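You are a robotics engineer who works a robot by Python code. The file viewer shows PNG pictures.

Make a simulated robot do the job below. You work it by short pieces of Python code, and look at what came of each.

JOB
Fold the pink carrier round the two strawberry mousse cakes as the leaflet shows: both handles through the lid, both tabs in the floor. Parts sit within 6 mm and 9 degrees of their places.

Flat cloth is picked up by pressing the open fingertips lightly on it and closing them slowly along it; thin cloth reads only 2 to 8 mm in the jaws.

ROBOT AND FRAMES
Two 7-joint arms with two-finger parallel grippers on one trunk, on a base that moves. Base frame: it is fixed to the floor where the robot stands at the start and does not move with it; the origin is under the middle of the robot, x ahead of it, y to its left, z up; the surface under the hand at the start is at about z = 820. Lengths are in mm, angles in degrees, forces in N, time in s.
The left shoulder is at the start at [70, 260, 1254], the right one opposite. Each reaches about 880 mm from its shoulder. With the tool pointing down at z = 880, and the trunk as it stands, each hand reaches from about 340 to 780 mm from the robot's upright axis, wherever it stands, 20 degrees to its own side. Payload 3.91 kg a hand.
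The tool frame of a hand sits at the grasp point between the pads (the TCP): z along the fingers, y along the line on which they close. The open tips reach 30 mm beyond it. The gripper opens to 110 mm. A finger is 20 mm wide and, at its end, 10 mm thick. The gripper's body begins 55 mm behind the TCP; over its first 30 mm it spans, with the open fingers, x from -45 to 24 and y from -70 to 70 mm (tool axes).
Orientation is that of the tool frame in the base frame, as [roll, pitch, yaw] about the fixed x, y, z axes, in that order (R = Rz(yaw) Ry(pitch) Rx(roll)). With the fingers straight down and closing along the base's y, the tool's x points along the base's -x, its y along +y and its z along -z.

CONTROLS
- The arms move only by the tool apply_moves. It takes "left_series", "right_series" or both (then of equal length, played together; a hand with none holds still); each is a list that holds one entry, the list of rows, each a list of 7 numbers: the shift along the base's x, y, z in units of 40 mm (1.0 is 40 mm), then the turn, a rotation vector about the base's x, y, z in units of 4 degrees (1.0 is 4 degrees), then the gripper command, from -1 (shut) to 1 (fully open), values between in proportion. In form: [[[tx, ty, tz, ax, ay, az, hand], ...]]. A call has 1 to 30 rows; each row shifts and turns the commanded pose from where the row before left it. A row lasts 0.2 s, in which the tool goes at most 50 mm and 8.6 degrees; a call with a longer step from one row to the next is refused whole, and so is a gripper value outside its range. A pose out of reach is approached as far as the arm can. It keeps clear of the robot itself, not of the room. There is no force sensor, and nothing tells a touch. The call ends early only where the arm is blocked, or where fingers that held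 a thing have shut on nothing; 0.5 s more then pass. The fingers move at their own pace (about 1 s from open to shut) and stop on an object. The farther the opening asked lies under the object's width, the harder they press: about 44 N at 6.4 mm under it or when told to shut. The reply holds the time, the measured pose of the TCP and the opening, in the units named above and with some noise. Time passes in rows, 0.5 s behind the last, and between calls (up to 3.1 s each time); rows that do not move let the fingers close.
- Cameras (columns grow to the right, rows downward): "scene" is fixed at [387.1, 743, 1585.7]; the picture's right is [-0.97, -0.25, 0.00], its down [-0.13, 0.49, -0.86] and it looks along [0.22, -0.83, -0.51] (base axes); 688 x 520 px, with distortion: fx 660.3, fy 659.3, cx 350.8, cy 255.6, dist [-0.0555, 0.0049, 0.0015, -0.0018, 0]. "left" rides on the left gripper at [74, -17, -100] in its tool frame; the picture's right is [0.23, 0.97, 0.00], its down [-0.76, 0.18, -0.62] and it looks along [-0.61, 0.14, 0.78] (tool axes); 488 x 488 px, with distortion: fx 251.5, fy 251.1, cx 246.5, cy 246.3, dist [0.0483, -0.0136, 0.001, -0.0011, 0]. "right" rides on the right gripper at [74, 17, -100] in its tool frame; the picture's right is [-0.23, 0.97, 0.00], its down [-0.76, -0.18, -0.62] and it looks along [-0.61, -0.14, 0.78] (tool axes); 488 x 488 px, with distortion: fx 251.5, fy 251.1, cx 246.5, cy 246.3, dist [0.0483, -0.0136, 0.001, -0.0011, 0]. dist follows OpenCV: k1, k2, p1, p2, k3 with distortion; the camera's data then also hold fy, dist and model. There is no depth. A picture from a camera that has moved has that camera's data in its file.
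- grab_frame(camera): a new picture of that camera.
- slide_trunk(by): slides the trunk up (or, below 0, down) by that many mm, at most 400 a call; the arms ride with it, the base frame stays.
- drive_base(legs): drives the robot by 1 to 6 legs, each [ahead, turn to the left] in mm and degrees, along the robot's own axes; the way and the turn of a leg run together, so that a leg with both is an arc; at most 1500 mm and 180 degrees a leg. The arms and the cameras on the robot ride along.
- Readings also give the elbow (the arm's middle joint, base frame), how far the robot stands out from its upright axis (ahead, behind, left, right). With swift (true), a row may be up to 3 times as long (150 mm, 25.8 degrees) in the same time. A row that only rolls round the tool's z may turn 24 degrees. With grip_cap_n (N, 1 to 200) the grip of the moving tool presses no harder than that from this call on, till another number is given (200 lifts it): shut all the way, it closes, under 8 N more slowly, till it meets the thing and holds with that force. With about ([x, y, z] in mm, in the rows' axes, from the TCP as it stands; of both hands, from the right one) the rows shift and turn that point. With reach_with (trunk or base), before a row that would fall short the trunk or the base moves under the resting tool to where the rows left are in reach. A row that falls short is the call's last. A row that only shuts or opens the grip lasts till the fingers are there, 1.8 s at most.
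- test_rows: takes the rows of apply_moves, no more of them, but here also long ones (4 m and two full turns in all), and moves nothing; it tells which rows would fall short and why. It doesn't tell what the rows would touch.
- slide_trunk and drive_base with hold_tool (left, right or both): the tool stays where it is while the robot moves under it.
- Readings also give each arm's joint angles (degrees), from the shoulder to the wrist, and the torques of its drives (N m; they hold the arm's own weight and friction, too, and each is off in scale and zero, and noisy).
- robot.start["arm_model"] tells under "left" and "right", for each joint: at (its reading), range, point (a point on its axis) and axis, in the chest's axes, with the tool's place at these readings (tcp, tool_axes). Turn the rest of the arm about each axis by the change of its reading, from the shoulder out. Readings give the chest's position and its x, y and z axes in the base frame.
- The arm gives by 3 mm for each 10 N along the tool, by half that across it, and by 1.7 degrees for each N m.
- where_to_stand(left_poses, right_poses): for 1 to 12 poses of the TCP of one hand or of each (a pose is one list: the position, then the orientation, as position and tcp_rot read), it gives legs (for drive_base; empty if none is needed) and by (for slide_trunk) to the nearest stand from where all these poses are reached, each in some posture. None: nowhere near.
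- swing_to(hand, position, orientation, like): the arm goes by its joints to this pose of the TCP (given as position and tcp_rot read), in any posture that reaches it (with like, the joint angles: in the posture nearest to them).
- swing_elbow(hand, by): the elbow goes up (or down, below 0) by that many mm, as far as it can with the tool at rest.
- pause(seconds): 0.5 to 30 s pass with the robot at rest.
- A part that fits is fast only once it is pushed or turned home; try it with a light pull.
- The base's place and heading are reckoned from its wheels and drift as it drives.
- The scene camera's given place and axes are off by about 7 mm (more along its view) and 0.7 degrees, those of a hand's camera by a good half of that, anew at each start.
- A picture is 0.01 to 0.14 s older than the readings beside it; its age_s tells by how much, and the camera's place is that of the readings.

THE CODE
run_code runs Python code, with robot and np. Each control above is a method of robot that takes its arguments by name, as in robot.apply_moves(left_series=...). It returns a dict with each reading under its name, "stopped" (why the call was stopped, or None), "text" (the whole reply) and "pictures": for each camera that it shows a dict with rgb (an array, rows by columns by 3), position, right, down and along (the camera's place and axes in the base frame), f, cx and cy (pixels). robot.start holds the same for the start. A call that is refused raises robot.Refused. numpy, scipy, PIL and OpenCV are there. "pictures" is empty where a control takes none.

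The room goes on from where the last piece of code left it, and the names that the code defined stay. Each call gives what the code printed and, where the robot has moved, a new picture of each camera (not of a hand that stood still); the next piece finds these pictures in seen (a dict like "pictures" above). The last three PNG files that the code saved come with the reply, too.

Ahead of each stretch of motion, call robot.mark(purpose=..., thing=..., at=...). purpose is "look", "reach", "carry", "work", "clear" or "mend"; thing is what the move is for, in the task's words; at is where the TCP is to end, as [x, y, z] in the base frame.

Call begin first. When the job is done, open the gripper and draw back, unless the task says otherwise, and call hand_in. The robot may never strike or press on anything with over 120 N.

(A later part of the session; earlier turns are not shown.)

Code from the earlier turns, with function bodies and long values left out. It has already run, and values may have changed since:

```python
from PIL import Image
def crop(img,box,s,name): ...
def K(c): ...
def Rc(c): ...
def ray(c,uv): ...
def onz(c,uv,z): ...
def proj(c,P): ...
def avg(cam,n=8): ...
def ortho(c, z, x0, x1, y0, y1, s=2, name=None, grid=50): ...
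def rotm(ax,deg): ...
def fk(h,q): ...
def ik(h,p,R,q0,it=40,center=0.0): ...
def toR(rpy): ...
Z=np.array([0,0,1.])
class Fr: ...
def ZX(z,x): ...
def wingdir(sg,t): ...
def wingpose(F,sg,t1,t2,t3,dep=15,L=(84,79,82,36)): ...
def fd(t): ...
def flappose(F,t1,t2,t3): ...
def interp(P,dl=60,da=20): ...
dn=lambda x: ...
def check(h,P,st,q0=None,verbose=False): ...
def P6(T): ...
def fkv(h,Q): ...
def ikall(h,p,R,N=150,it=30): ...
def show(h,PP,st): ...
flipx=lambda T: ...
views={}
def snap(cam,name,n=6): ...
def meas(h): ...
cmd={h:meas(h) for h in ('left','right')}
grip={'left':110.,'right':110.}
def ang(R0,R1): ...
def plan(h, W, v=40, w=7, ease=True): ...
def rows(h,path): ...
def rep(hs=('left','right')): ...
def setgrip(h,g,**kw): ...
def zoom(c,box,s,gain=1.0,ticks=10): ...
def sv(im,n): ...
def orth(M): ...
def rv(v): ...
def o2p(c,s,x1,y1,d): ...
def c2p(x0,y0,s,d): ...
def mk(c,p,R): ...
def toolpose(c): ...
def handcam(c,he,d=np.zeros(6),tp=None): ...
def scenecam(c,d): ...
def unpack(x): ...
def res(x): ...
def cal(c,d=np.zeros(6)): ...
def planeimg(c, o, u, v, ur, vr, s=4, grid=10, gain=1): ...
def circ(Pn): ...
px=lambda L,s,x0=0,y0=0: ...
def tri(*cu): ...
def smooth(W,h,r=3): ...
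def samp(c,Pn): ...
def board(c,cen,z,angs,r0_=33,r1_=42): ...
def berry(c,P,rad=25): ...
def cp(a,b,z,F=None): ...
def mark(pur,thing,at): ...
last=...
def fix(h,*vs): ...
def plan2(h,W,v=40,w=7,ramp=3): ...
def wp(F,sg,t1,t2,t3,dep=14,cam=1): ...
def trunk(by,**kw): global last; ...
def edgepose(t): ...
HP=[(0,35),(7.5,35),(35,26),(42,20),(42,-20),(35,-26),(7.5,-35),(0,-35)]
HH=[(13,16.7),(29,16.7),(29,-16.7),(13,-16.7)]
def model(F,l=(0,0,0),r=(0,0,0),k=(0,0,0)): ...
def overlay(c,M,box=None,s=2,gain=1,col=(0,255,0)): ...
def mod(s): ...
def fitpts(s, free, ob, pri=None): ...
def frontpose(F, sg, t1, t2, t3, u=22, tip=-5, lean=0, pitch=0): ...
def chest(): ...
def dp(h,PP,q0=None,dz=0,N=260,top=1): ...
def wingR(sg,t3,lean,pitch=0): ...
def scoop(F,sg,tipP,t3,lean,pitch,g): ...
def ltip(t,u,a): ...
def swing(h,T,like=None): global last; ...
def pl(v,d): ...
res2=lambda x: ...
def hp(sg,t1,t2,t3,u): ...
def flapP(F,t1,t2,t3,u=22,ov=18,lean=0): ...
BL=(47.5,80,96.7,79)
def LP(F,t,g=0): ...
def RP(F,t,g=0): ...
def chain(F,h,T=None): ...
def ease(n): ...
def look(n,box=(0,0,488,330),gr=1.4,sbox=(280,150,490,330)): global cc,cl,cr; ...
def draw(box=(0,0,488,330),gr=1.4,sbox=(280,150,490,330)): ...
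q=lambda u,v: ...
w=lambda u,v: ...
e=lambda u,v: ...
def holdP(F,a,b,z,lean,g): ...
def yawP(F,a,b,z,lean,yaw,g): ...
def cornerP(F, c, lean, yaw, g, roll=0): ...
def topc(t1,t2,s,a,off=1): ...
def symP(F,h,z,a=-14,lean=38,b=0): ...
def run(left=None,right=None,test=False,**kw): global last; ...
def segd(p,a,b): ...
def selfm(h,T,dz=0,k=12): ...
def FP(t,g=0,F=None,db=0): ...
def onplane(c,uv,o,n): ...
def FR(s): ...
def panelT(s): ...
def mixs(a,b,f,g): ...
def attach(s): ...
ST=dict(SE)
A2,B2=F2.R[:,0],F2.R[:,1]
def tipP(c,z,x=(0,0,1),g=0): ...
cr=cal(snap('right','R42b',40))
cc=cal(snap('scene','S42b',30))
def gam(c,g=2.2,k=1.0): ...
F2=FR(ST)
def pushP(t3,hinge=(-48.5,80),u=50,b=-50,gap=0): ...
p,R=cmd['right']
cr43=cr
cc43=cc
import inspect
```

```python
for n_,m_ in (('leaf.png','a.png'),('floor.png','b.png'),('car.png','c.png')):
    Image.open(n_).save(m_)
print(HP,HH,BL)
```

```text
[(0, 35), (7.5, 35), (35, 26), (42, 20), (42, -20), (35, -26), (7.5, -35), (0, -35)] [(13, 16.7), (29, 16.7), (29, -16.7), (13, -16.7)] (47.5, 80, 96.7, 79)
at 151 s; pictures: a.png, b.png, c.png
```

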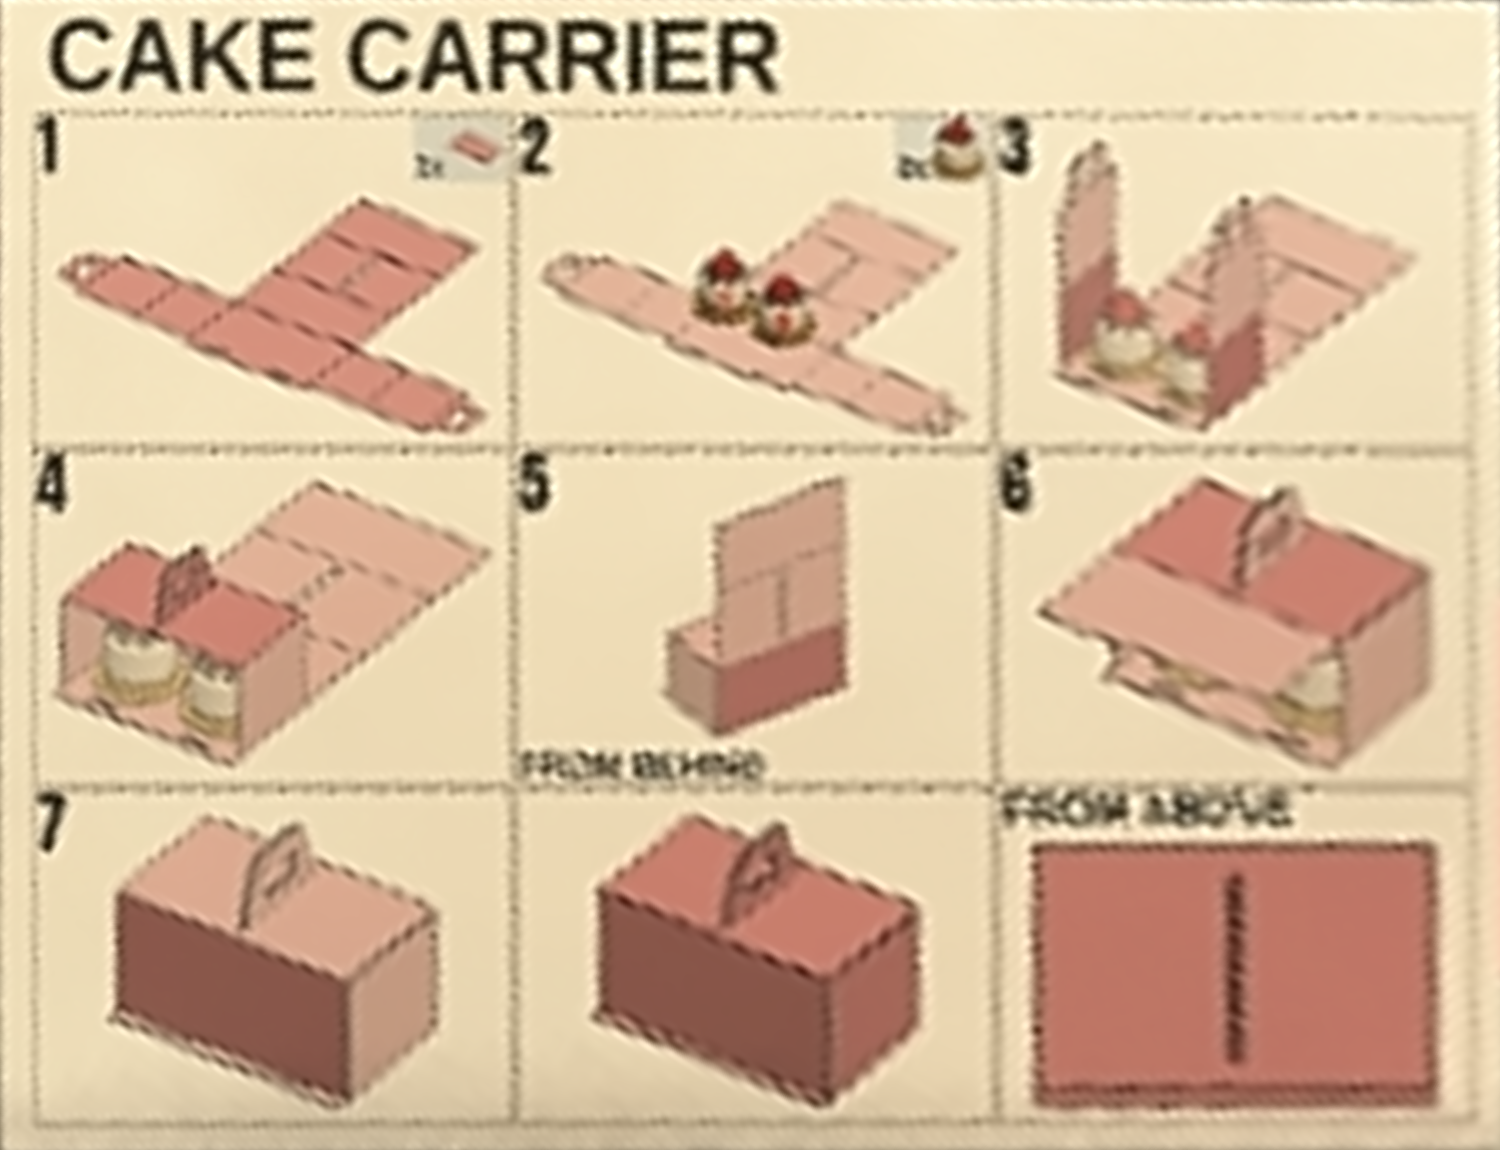

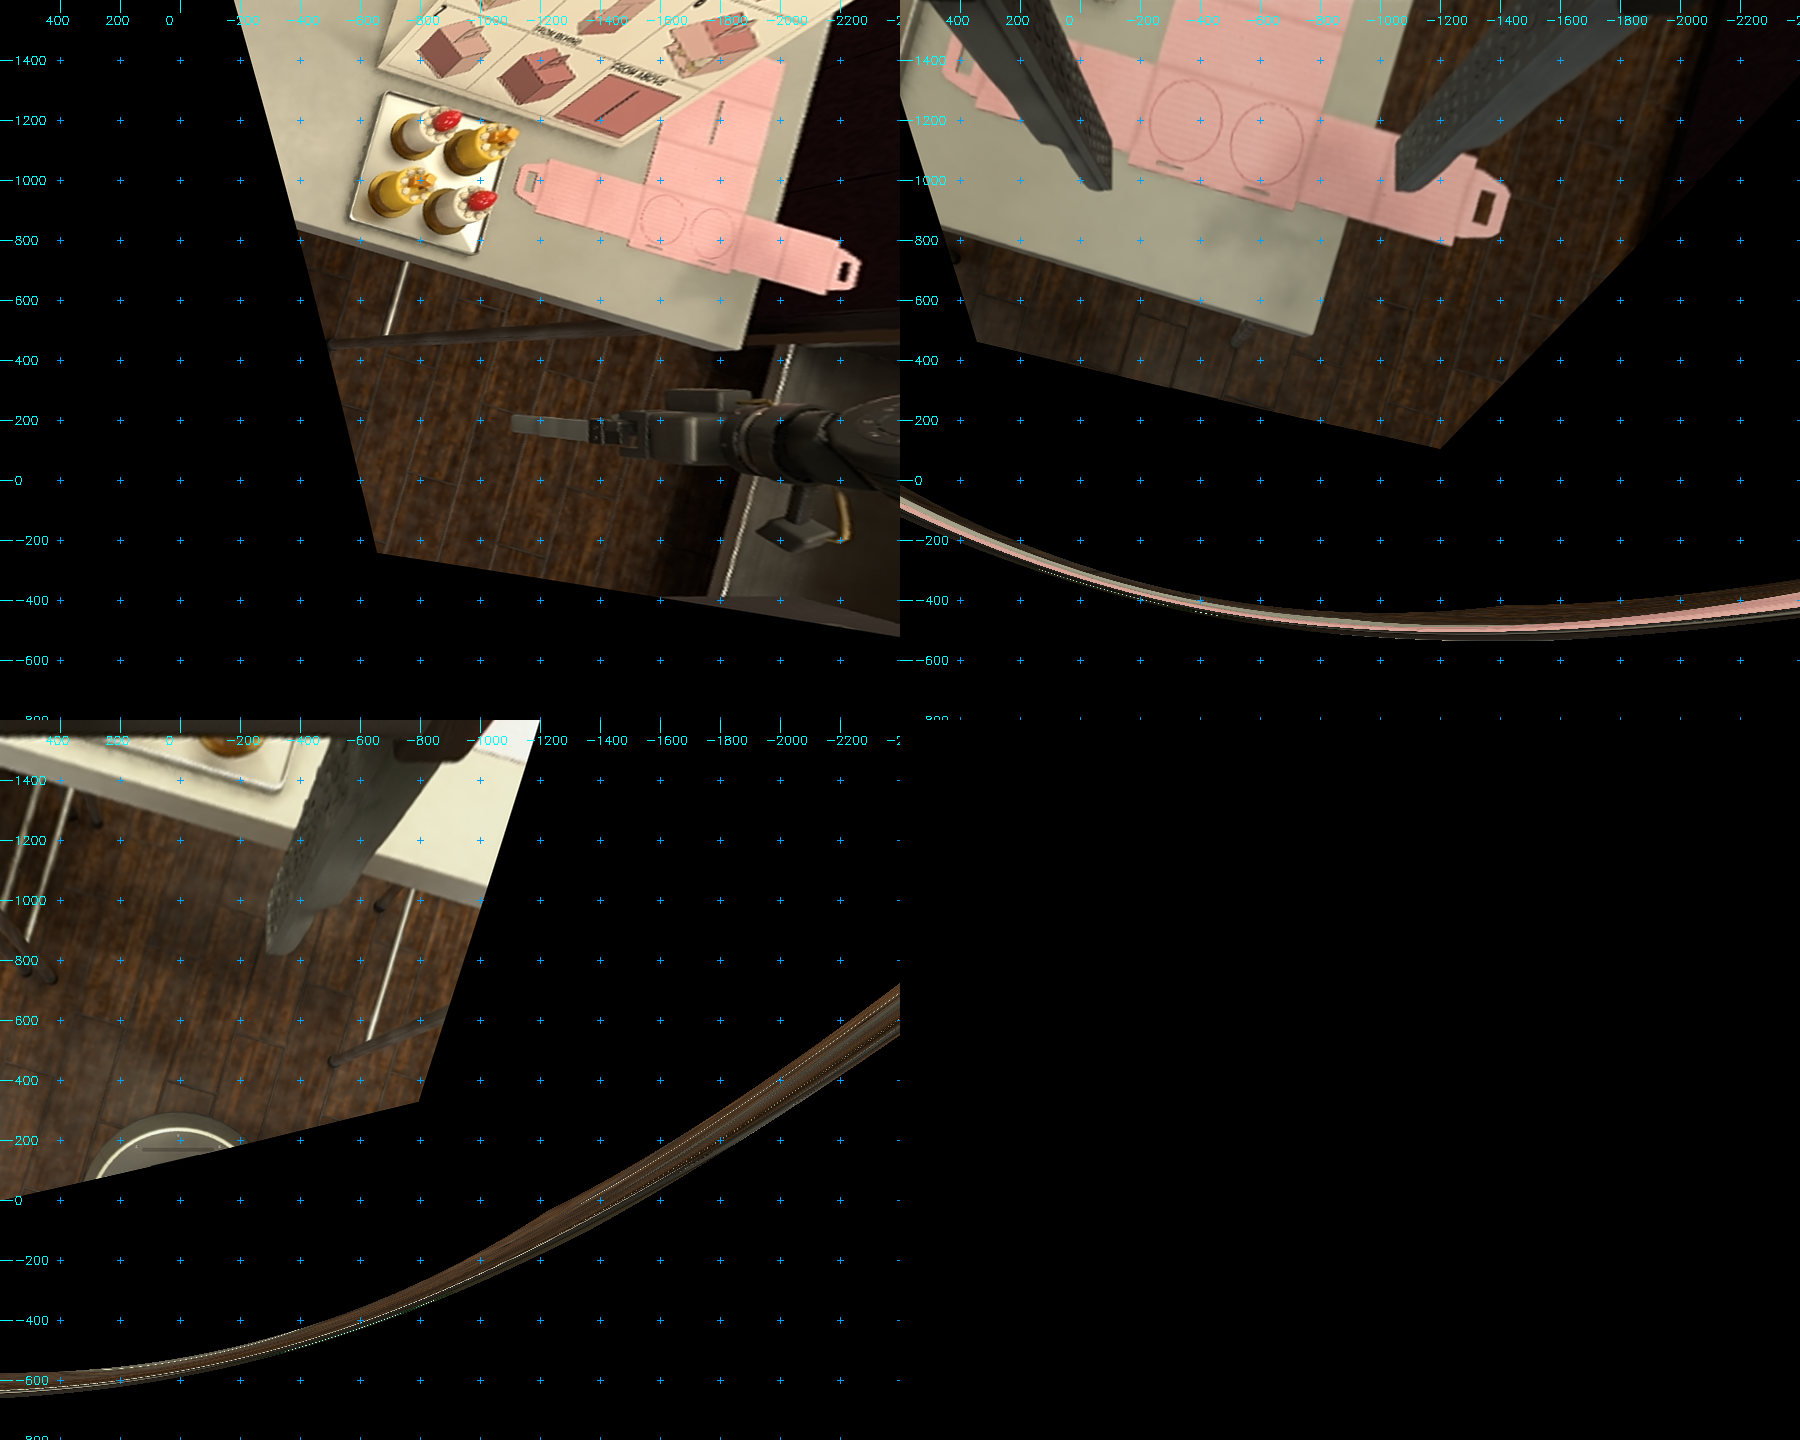

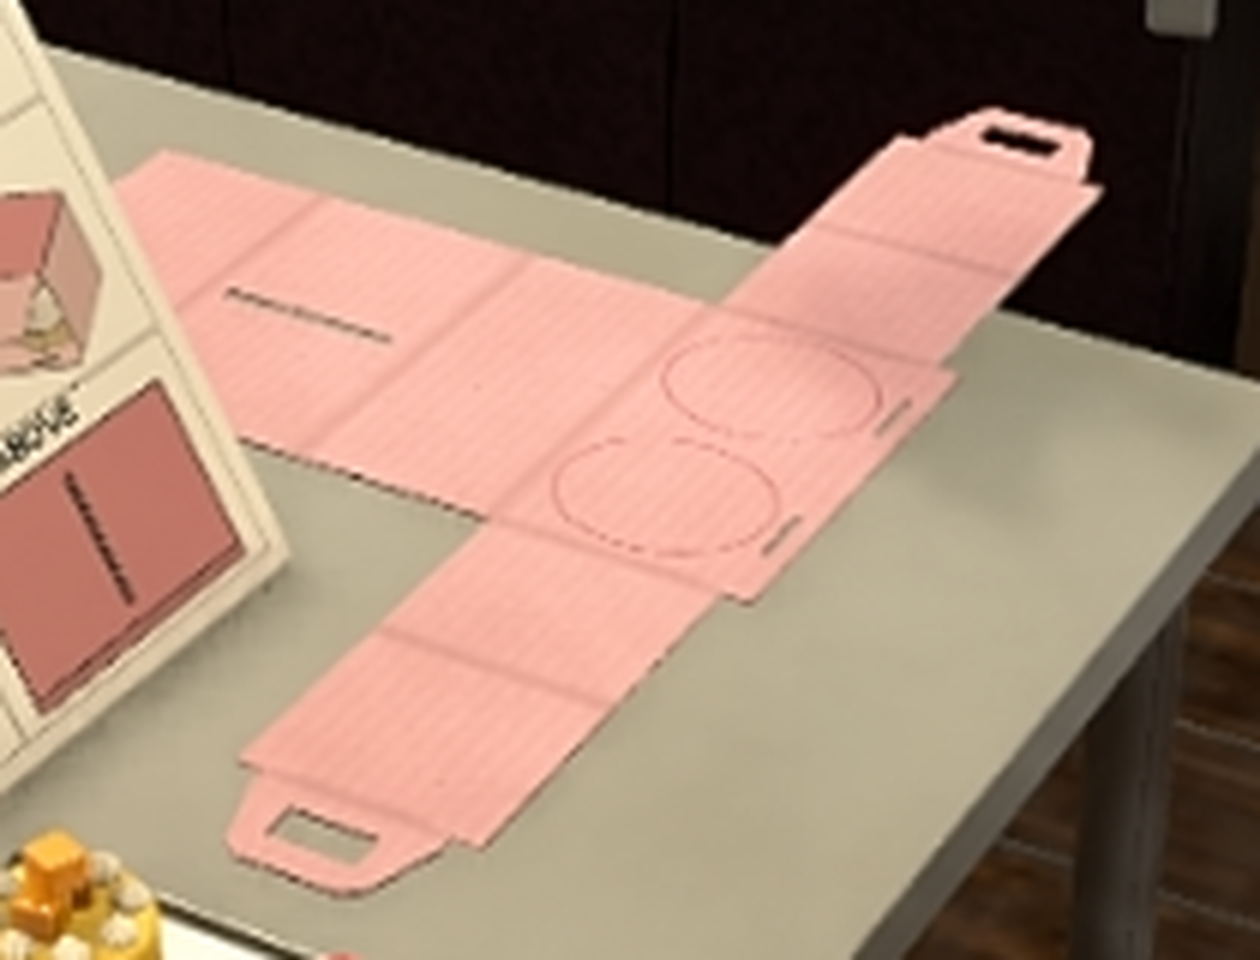

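```python
cr=cal(snap('right','R46',16))
sv(zoom(gam(cr,1.5,1.8),(270,235,330,290),16,1,0),'a.png')
sv(zoom(gam(cr,1.3,1.4),(190,0,330,110),8,1,0),'b.png')
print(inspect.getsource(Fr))
# side plane image b=-86
sv(planeimg(gam(cr,1.5,1.8),F2.O-86*B2,A2,Z,(-75,60),(-10,100),s=8,grid=10),'c.png')
print(last['left_joint torques'] if 'left_joint torques' in last else [k for k in last])
```

```text
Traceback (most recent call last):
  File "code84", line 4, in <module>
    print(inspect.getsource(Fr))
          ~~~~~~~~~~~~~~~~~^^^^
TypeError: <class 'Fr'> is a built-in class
at 151 s; pictures: a.png, b.png
```

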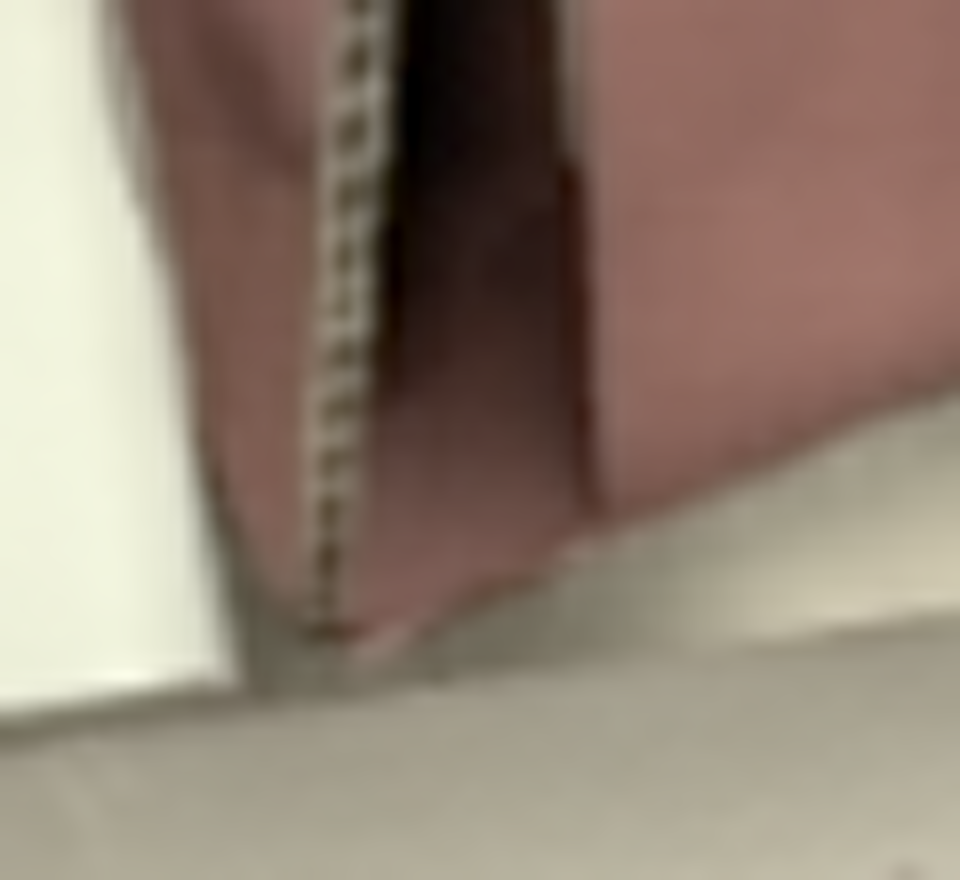

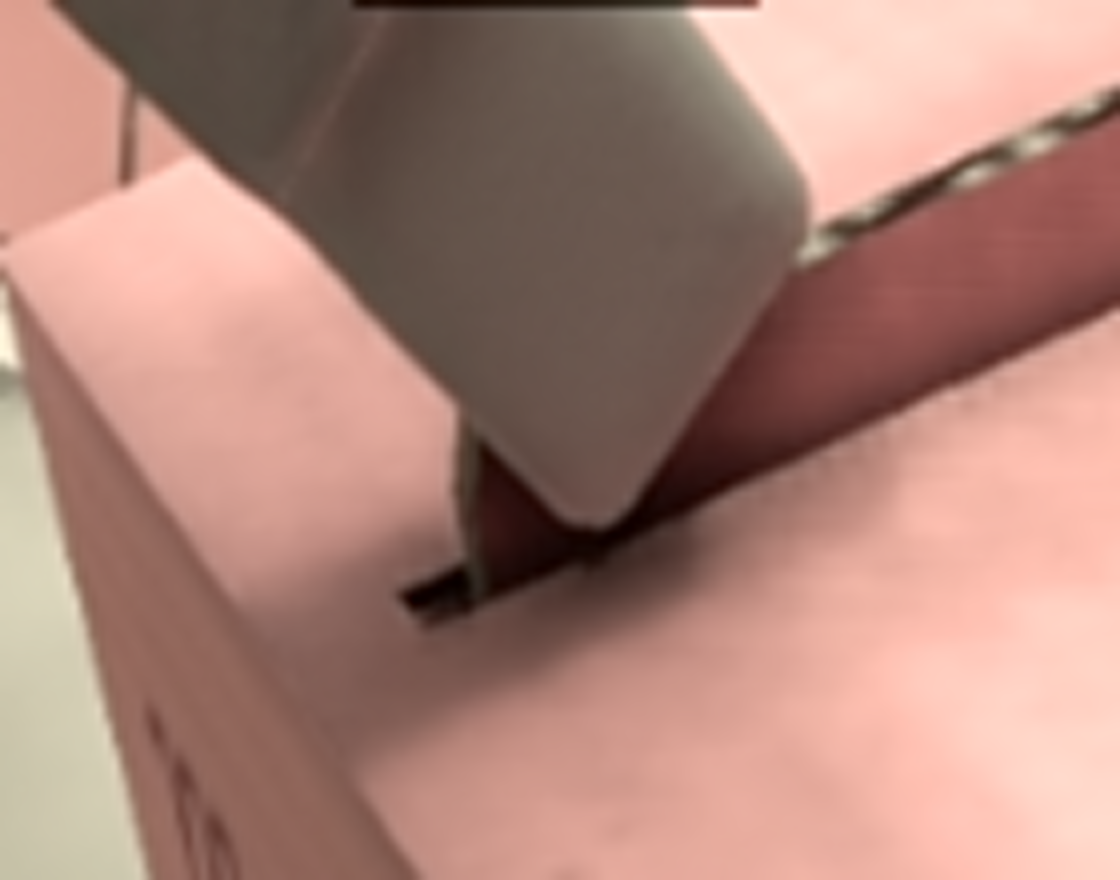

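```python
sv(planeimg(gam(cr,1.5,1.8),F2.O-86*B2,A2,Z,(-75,60),(-10,100),s=8,grid=10),'a.png')
sv(planeimg(gam(cr,1.5,1.8),F2.O-86*B2,A2,Z,(-70,-30),(-10,25),s=24,grid=5),'b.png')
print([k for k in last]); print((np.array(cr['position'])-F2.O)@F2.R)
for h in ('left','right'):
    print([ (k,last[k]) for k in last if h in k and 'torq' in k])
```

```text
['stopped', 'text', 'time_s', 'left_position', 'left_tcp_rot', 'left_finger_gap', 'left_joint angles', 'left_joint torques', 'left_elbow', 'right_position', 'right_tcp_rot', 'right_finger_gap', 'right_joint angles', 'right_joint torques', 'right_elbow', "right joints allow a turn about the tool's z of", 'trunk travel left (down, up)', 'robot x, y, heading', 'stands out', 'chest position', 'chest axes', 'pictures']
[ -72.54400332 -149.61265399  153.14894241]
[('left_joint torques', [20.94, 0.84, 6.72, 0.43, 0.53, 0.14, -0.36])]
[('right_joint torques', [15.32, 6.49, 6.48, 3.51, 1.9, 0.15, 0.16])]
at 151 s; pictures: a.png, b.png
```

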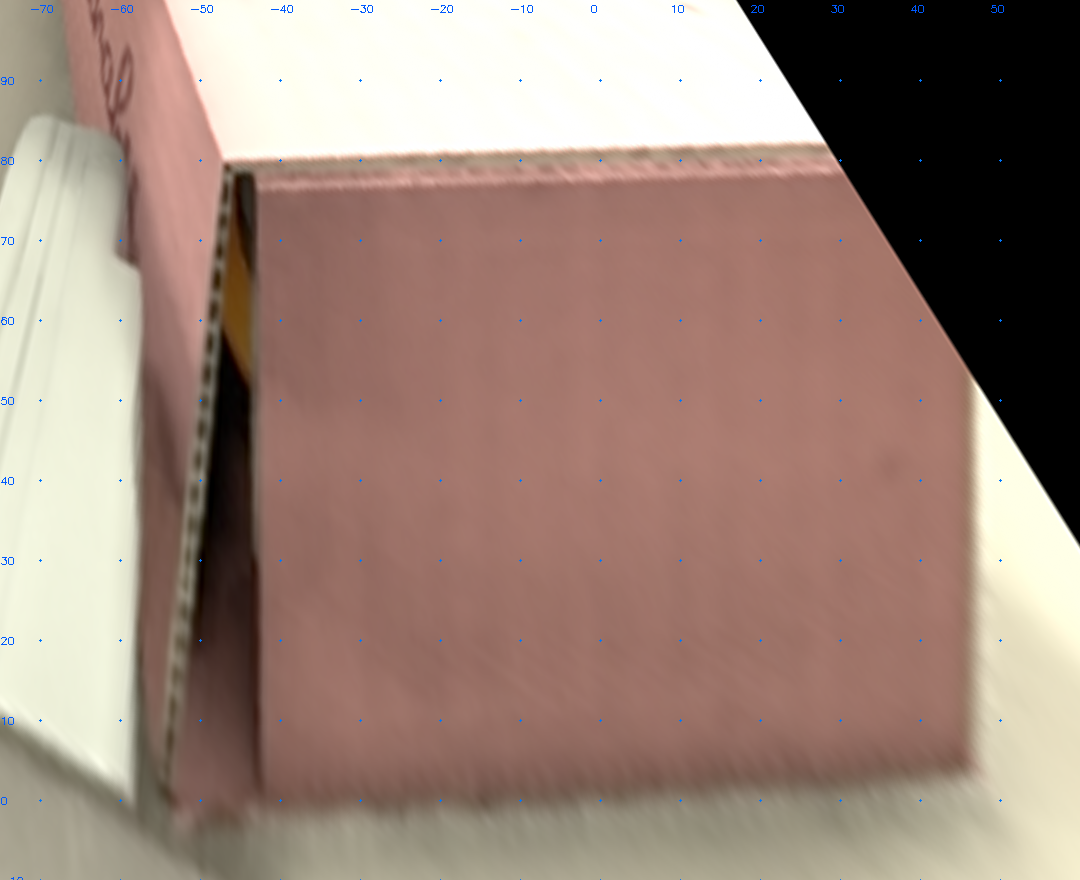

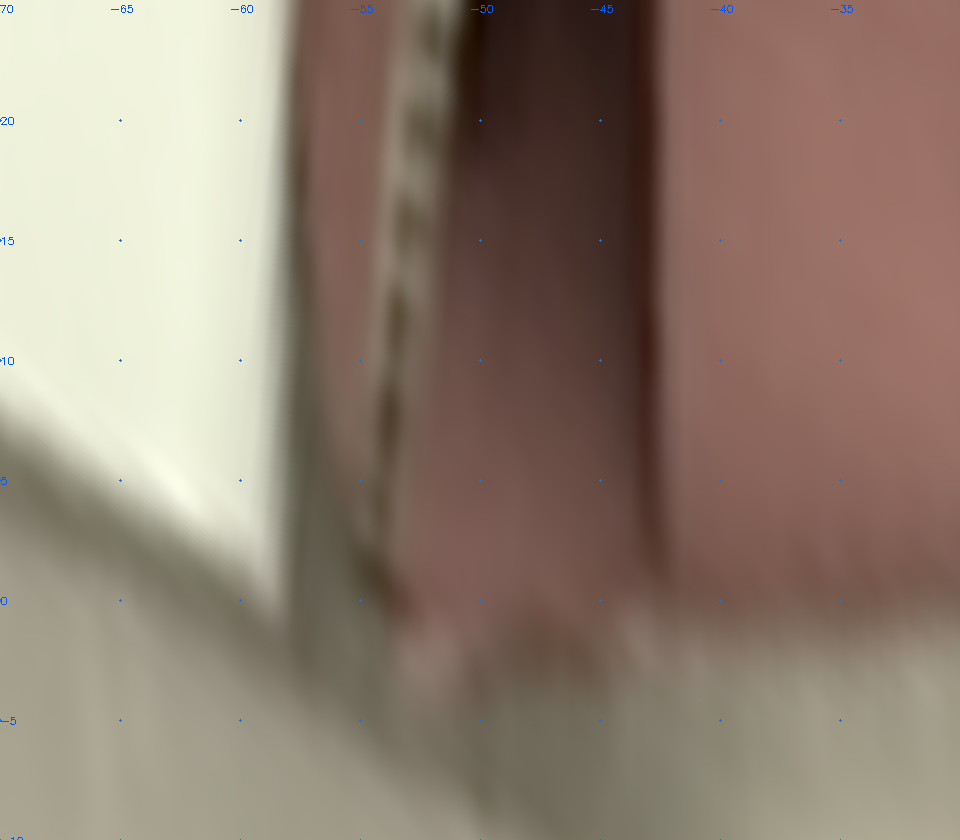

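```python
pL,RL=cmd['left']; pR,RR=cmd['right']; gL=grip['left']; print(gL,grip['right'])
def sidev(c,name='a.png'):
    sv(planeimg(gam(c,1.5,1.8),F2.O-86*B2,A2,Z,(-75,60),(-10,100),s=8,grid=10),name)
def tq():
    for h in ('left','right'): print(h,last[h+'_joint torques'],'box',((meas(h)[0]-F2.O)@F2.R).round(1),'cmd',((cmd[h][0]-F2.O)@F2.R).round(1))
PR=[(pR+a*A2+z*Z,RR,0) for a,z in ((-2,0),(-4,0.3),(-4.5,1.5),(-4.5,3),(-4.5,4))]
PL=[(pL+z*Z,RL,gL) for z in (0,0.1,0.7,1.5,2)]
mark('work','pink carrier: lift the tabs over the lip of the floor',PR[-1][0])
run(left=PL,right=PR); tq()
look(47); sidev(cr)
sv(zoom(gam(cr,1.3,1.4),(190,0,330,110),8,1,0),'b.png')
sv(zoom(cc,(335,210,455,308),7,1.2,0),'c.png')
```

```text
0 0
left t 152.7 p [ 602.9 -456.   939.3] err [ 0.2 -0.5  1.3] [-0.3  0.3  0. ] gap 3.2 q [ 102.   11. -103.  118.  -67.  -28.  -14.] elb [ 581. -155. 1226.] chest 1152.2
right t 152.7 p [ 530.5 -494.5  868.1] err [0.1 0.3 1.2] [0.1 0.2 0.1] gap 0.1 q [  56.   38. -105.  132.   30.  -48. -134.] elb [ 347. -897.  968.] chest 1152.2
left [23.54, 1.94, 7.45, -1.1, 0.34, -0.59, -0.37] box [-37.8   0.  118.6] cmd [-38.2   0.3 117.3]
right [14.44, 4.44, 6.87, 5.75, 1.36, 0.67, 0.09] box [-71.1 -74.9  47.4] cmd [-71.1 -75.2  46.2]
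at 153 s; pictures: scene, right, a.png, b.png, c.png
```

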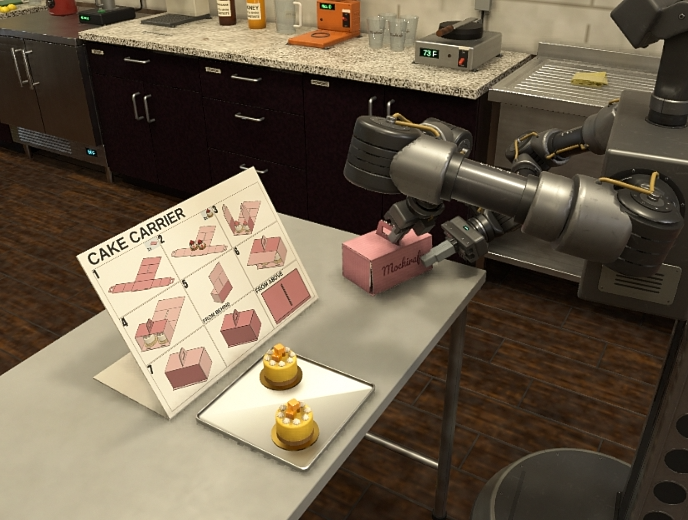

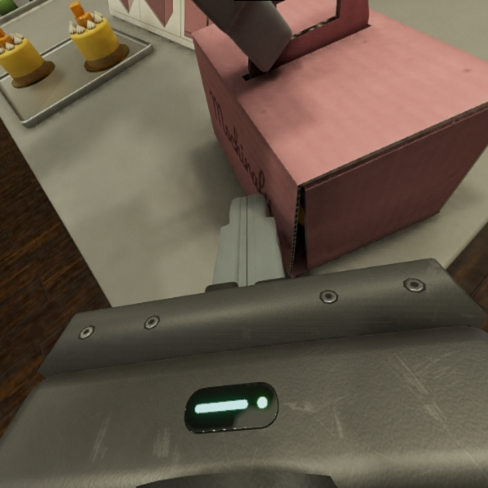

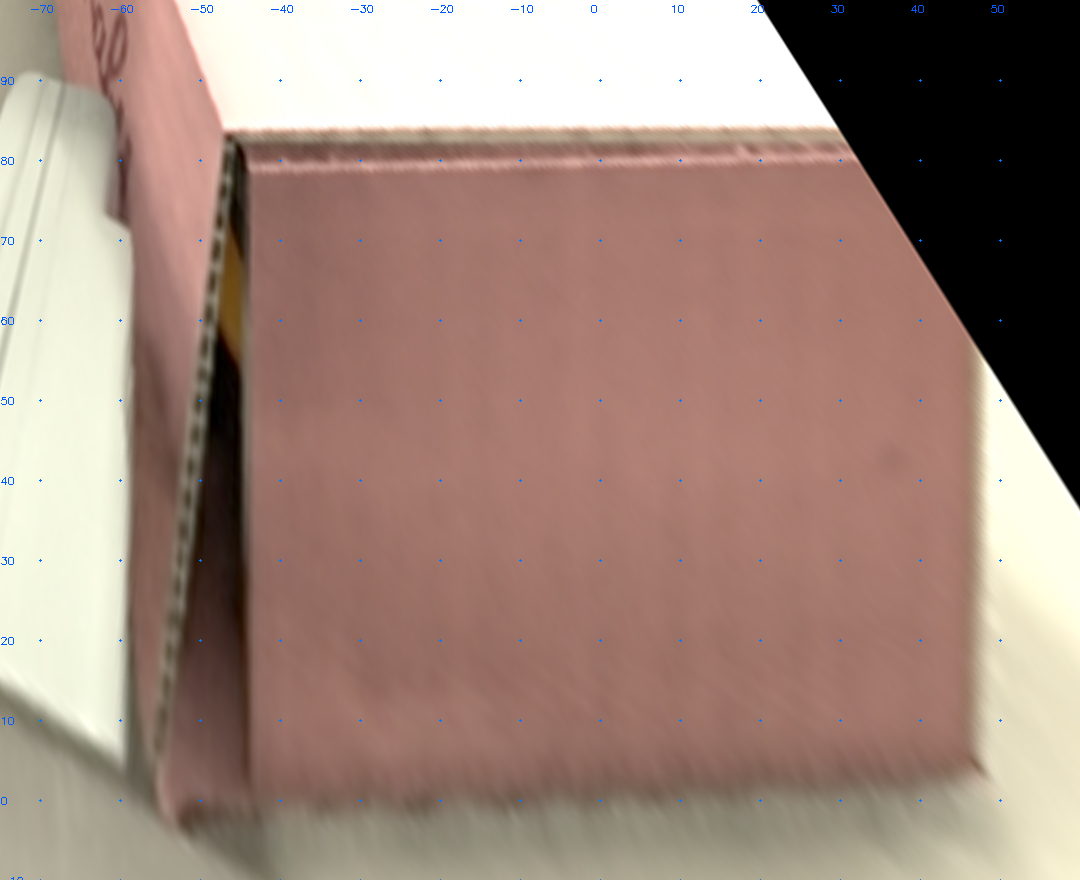

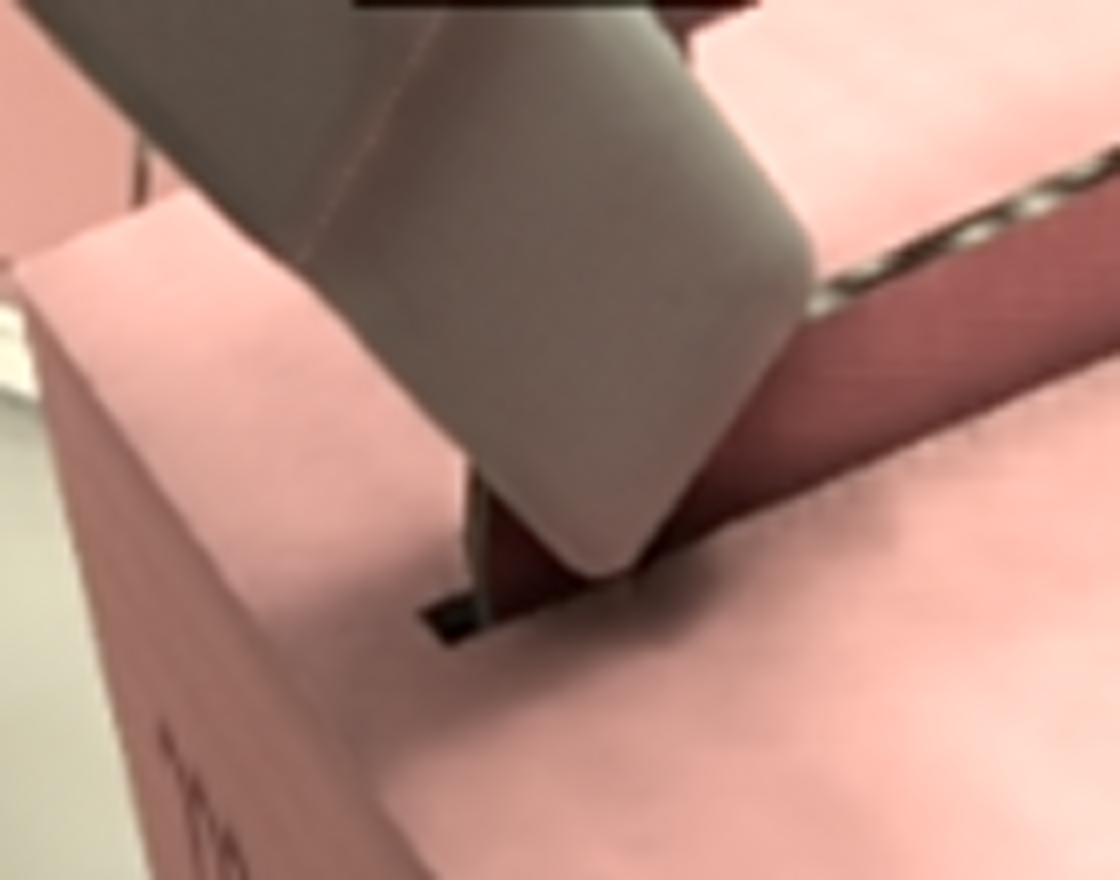

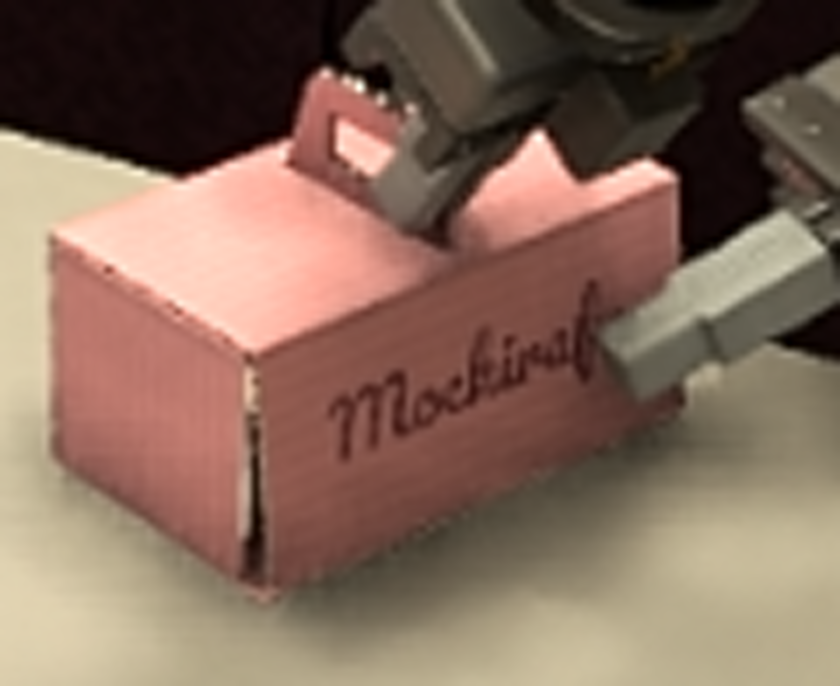

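```python
pR1,_=cmd['right']
PR=[(pR1+a*A2+z*Z,RR,0) for a,z in ((1.5,0),(3.5,-0.1),(5.3,-0.2),(6.5,-0.3))]
mark('work','pink carrier: push the front in till the tabs stand over the slots',PR[-1][0])
run(right=PR); tq()
look(48); sidev(cr)
sv(zoom(gam(cr,1.3,1.6),(190,110,340,290),5,1,0),'b.png')
sv(zoom(cc,(335,210,455,308),7,1.2,0),'c.png')
```

```text
right t 153.8 p [ 536.4 -498.9  867.7] err [ 0.9 -0.1  1.1] [0.  0.2 0.3] gap 0.1 q [  58.   38. -107.  131.   29.  -48. -132.] elb [ 352. -905.  976.] chest 1152.0
left [22.78, 1.14, 7.56, -0.87, 0.56, -0.69, -0.28] box [-37.4  -0.  118.7] cmd [-38.2   0.3 117.3]
right [14.59, 5.28, 6.52, 4.86, 1.38, 0.68, 0.19] box [-63.8 -74.7  47. ] cmd [-64.6 -75.2  45.9]
at 154 s; pictures: scene, right, a.png, b.png, c.png
```

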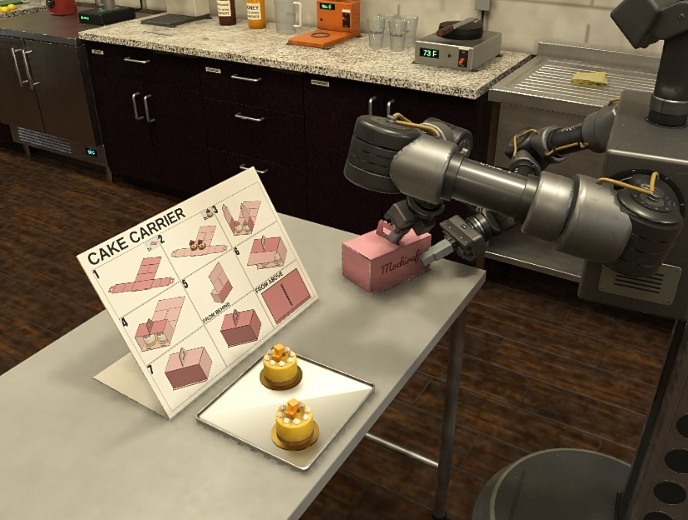

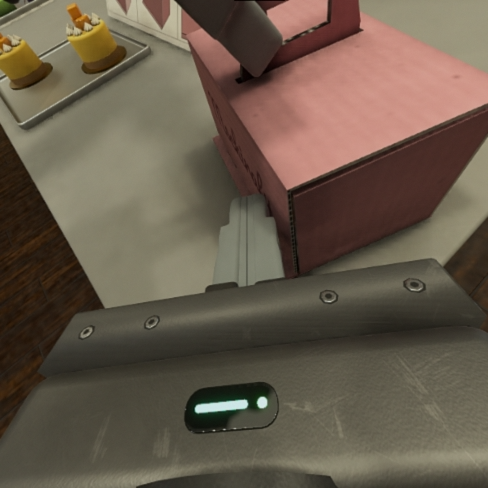

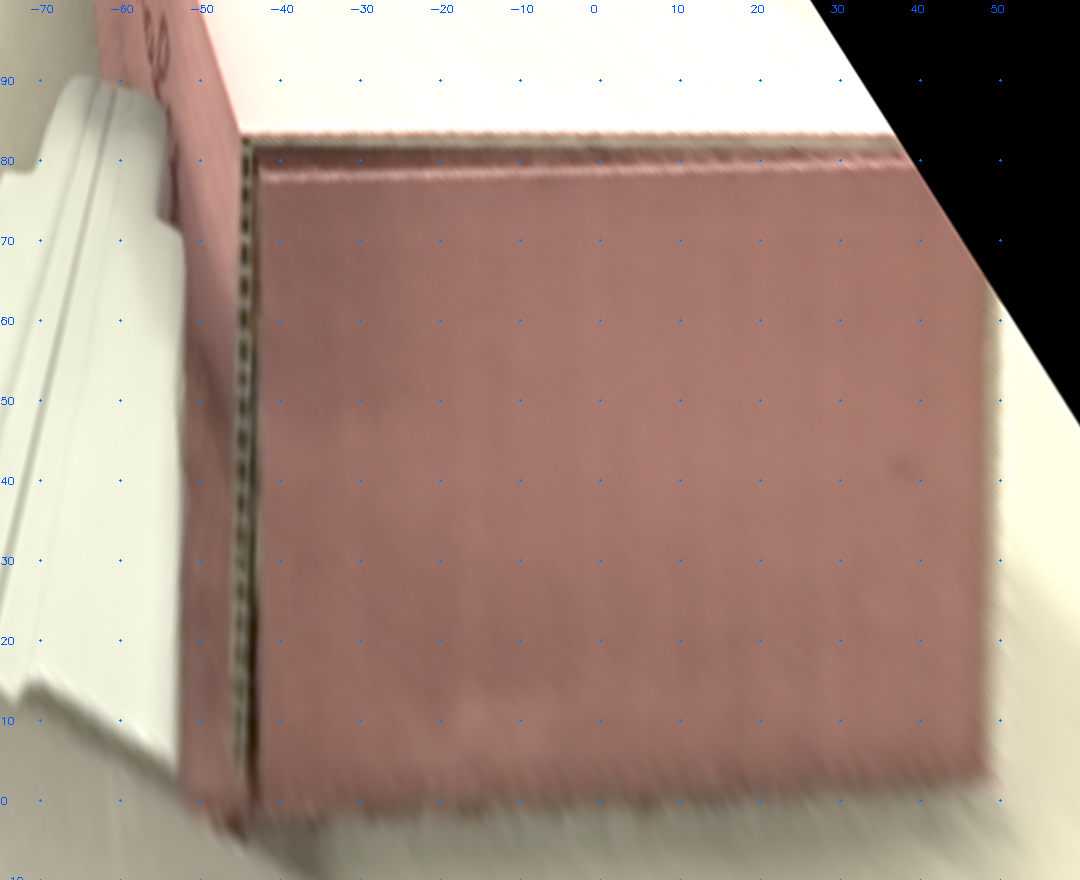

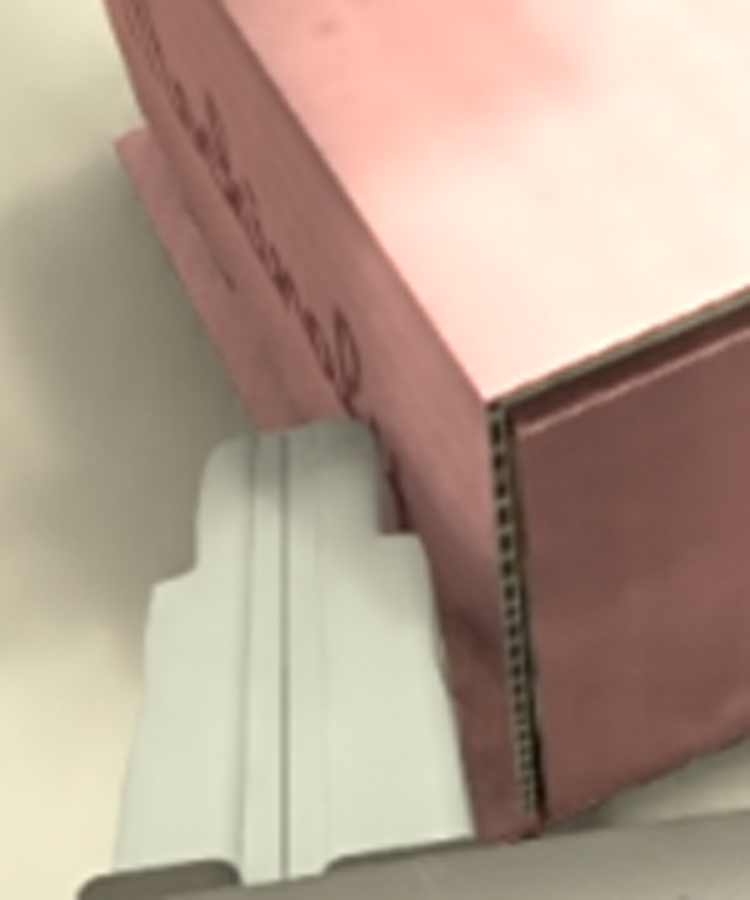

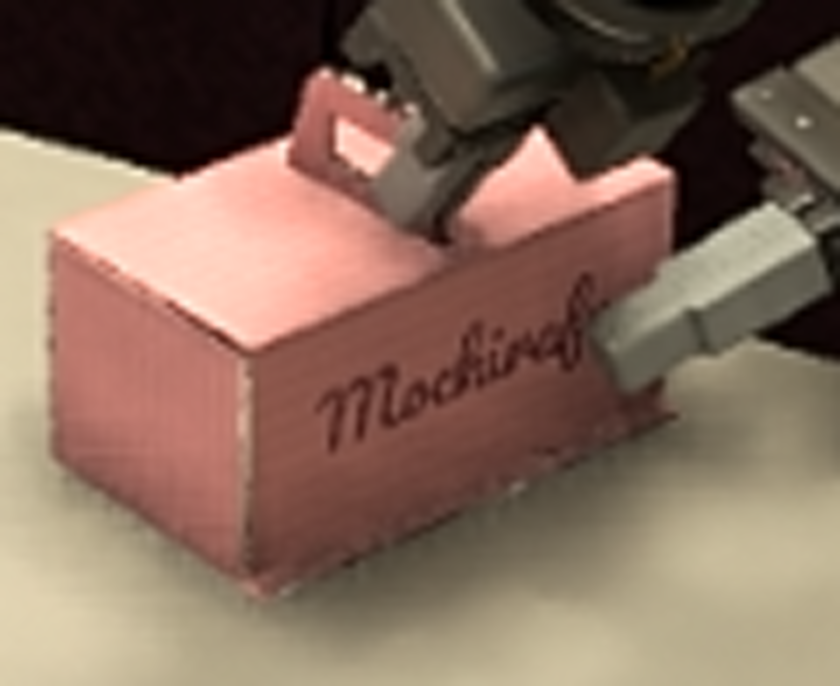

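```python
pR2,_=cmd['right']; pL2,_=cmd['left']
PR=[(pR2+z*Z,RR,0) for z in (-1,-2.5,-4,-5,-5.5)]
PL=[(pL2+z*Z,RL,0) for z in (-.5,-1.3,-2.1,-2.7,-3)]
mark('work','pink carrier: press both tabs into the floor',PR[-1][0])
run(left=PL,right=PR); tq()
look(49); sidev(cr)
sv(zoom(gam(cr,1.3,1.6),(190,30,340,290),5,1,0),'b.png')
sv(zoom(cc,(335,210,455,308),7,1.2,0),'c.png')
```

```text
left t 154.9 p [ 603.  -455.5  936.8] err [0.3 0.  1.8] [-0.3  0.1  0.1] gap 3.2 q [ 102.   11. -103.  118.  -67.  -29.  -14.] elb [ 580. -155. 1223.] chest 1152.0
right t 154.9 p [ 534.5 -498.7  863. ] err [-1.   0.1  1.9] [0.1 0.  0.1] gap 0.1 q [  57.   38. -107.  130.   30.  -47. -133.] elb [ 349. -901.  969.] chest 1152.0
left [20.27, 1.17, 6.43, -0.19, 0.57, -0.06, -0.27] box [-38.    0.5 116.1] cmd [-38.2   0.3 114.3]
right [13.24, 4.43, 5.93, 4.9, 1.28, 0.55, 0.12] box [-65.4 -75.7  42.3] cmd [-64.6 -75.2  40.4]
at 155 s; pictures: scene, right, a.png, b.png, c.png
```

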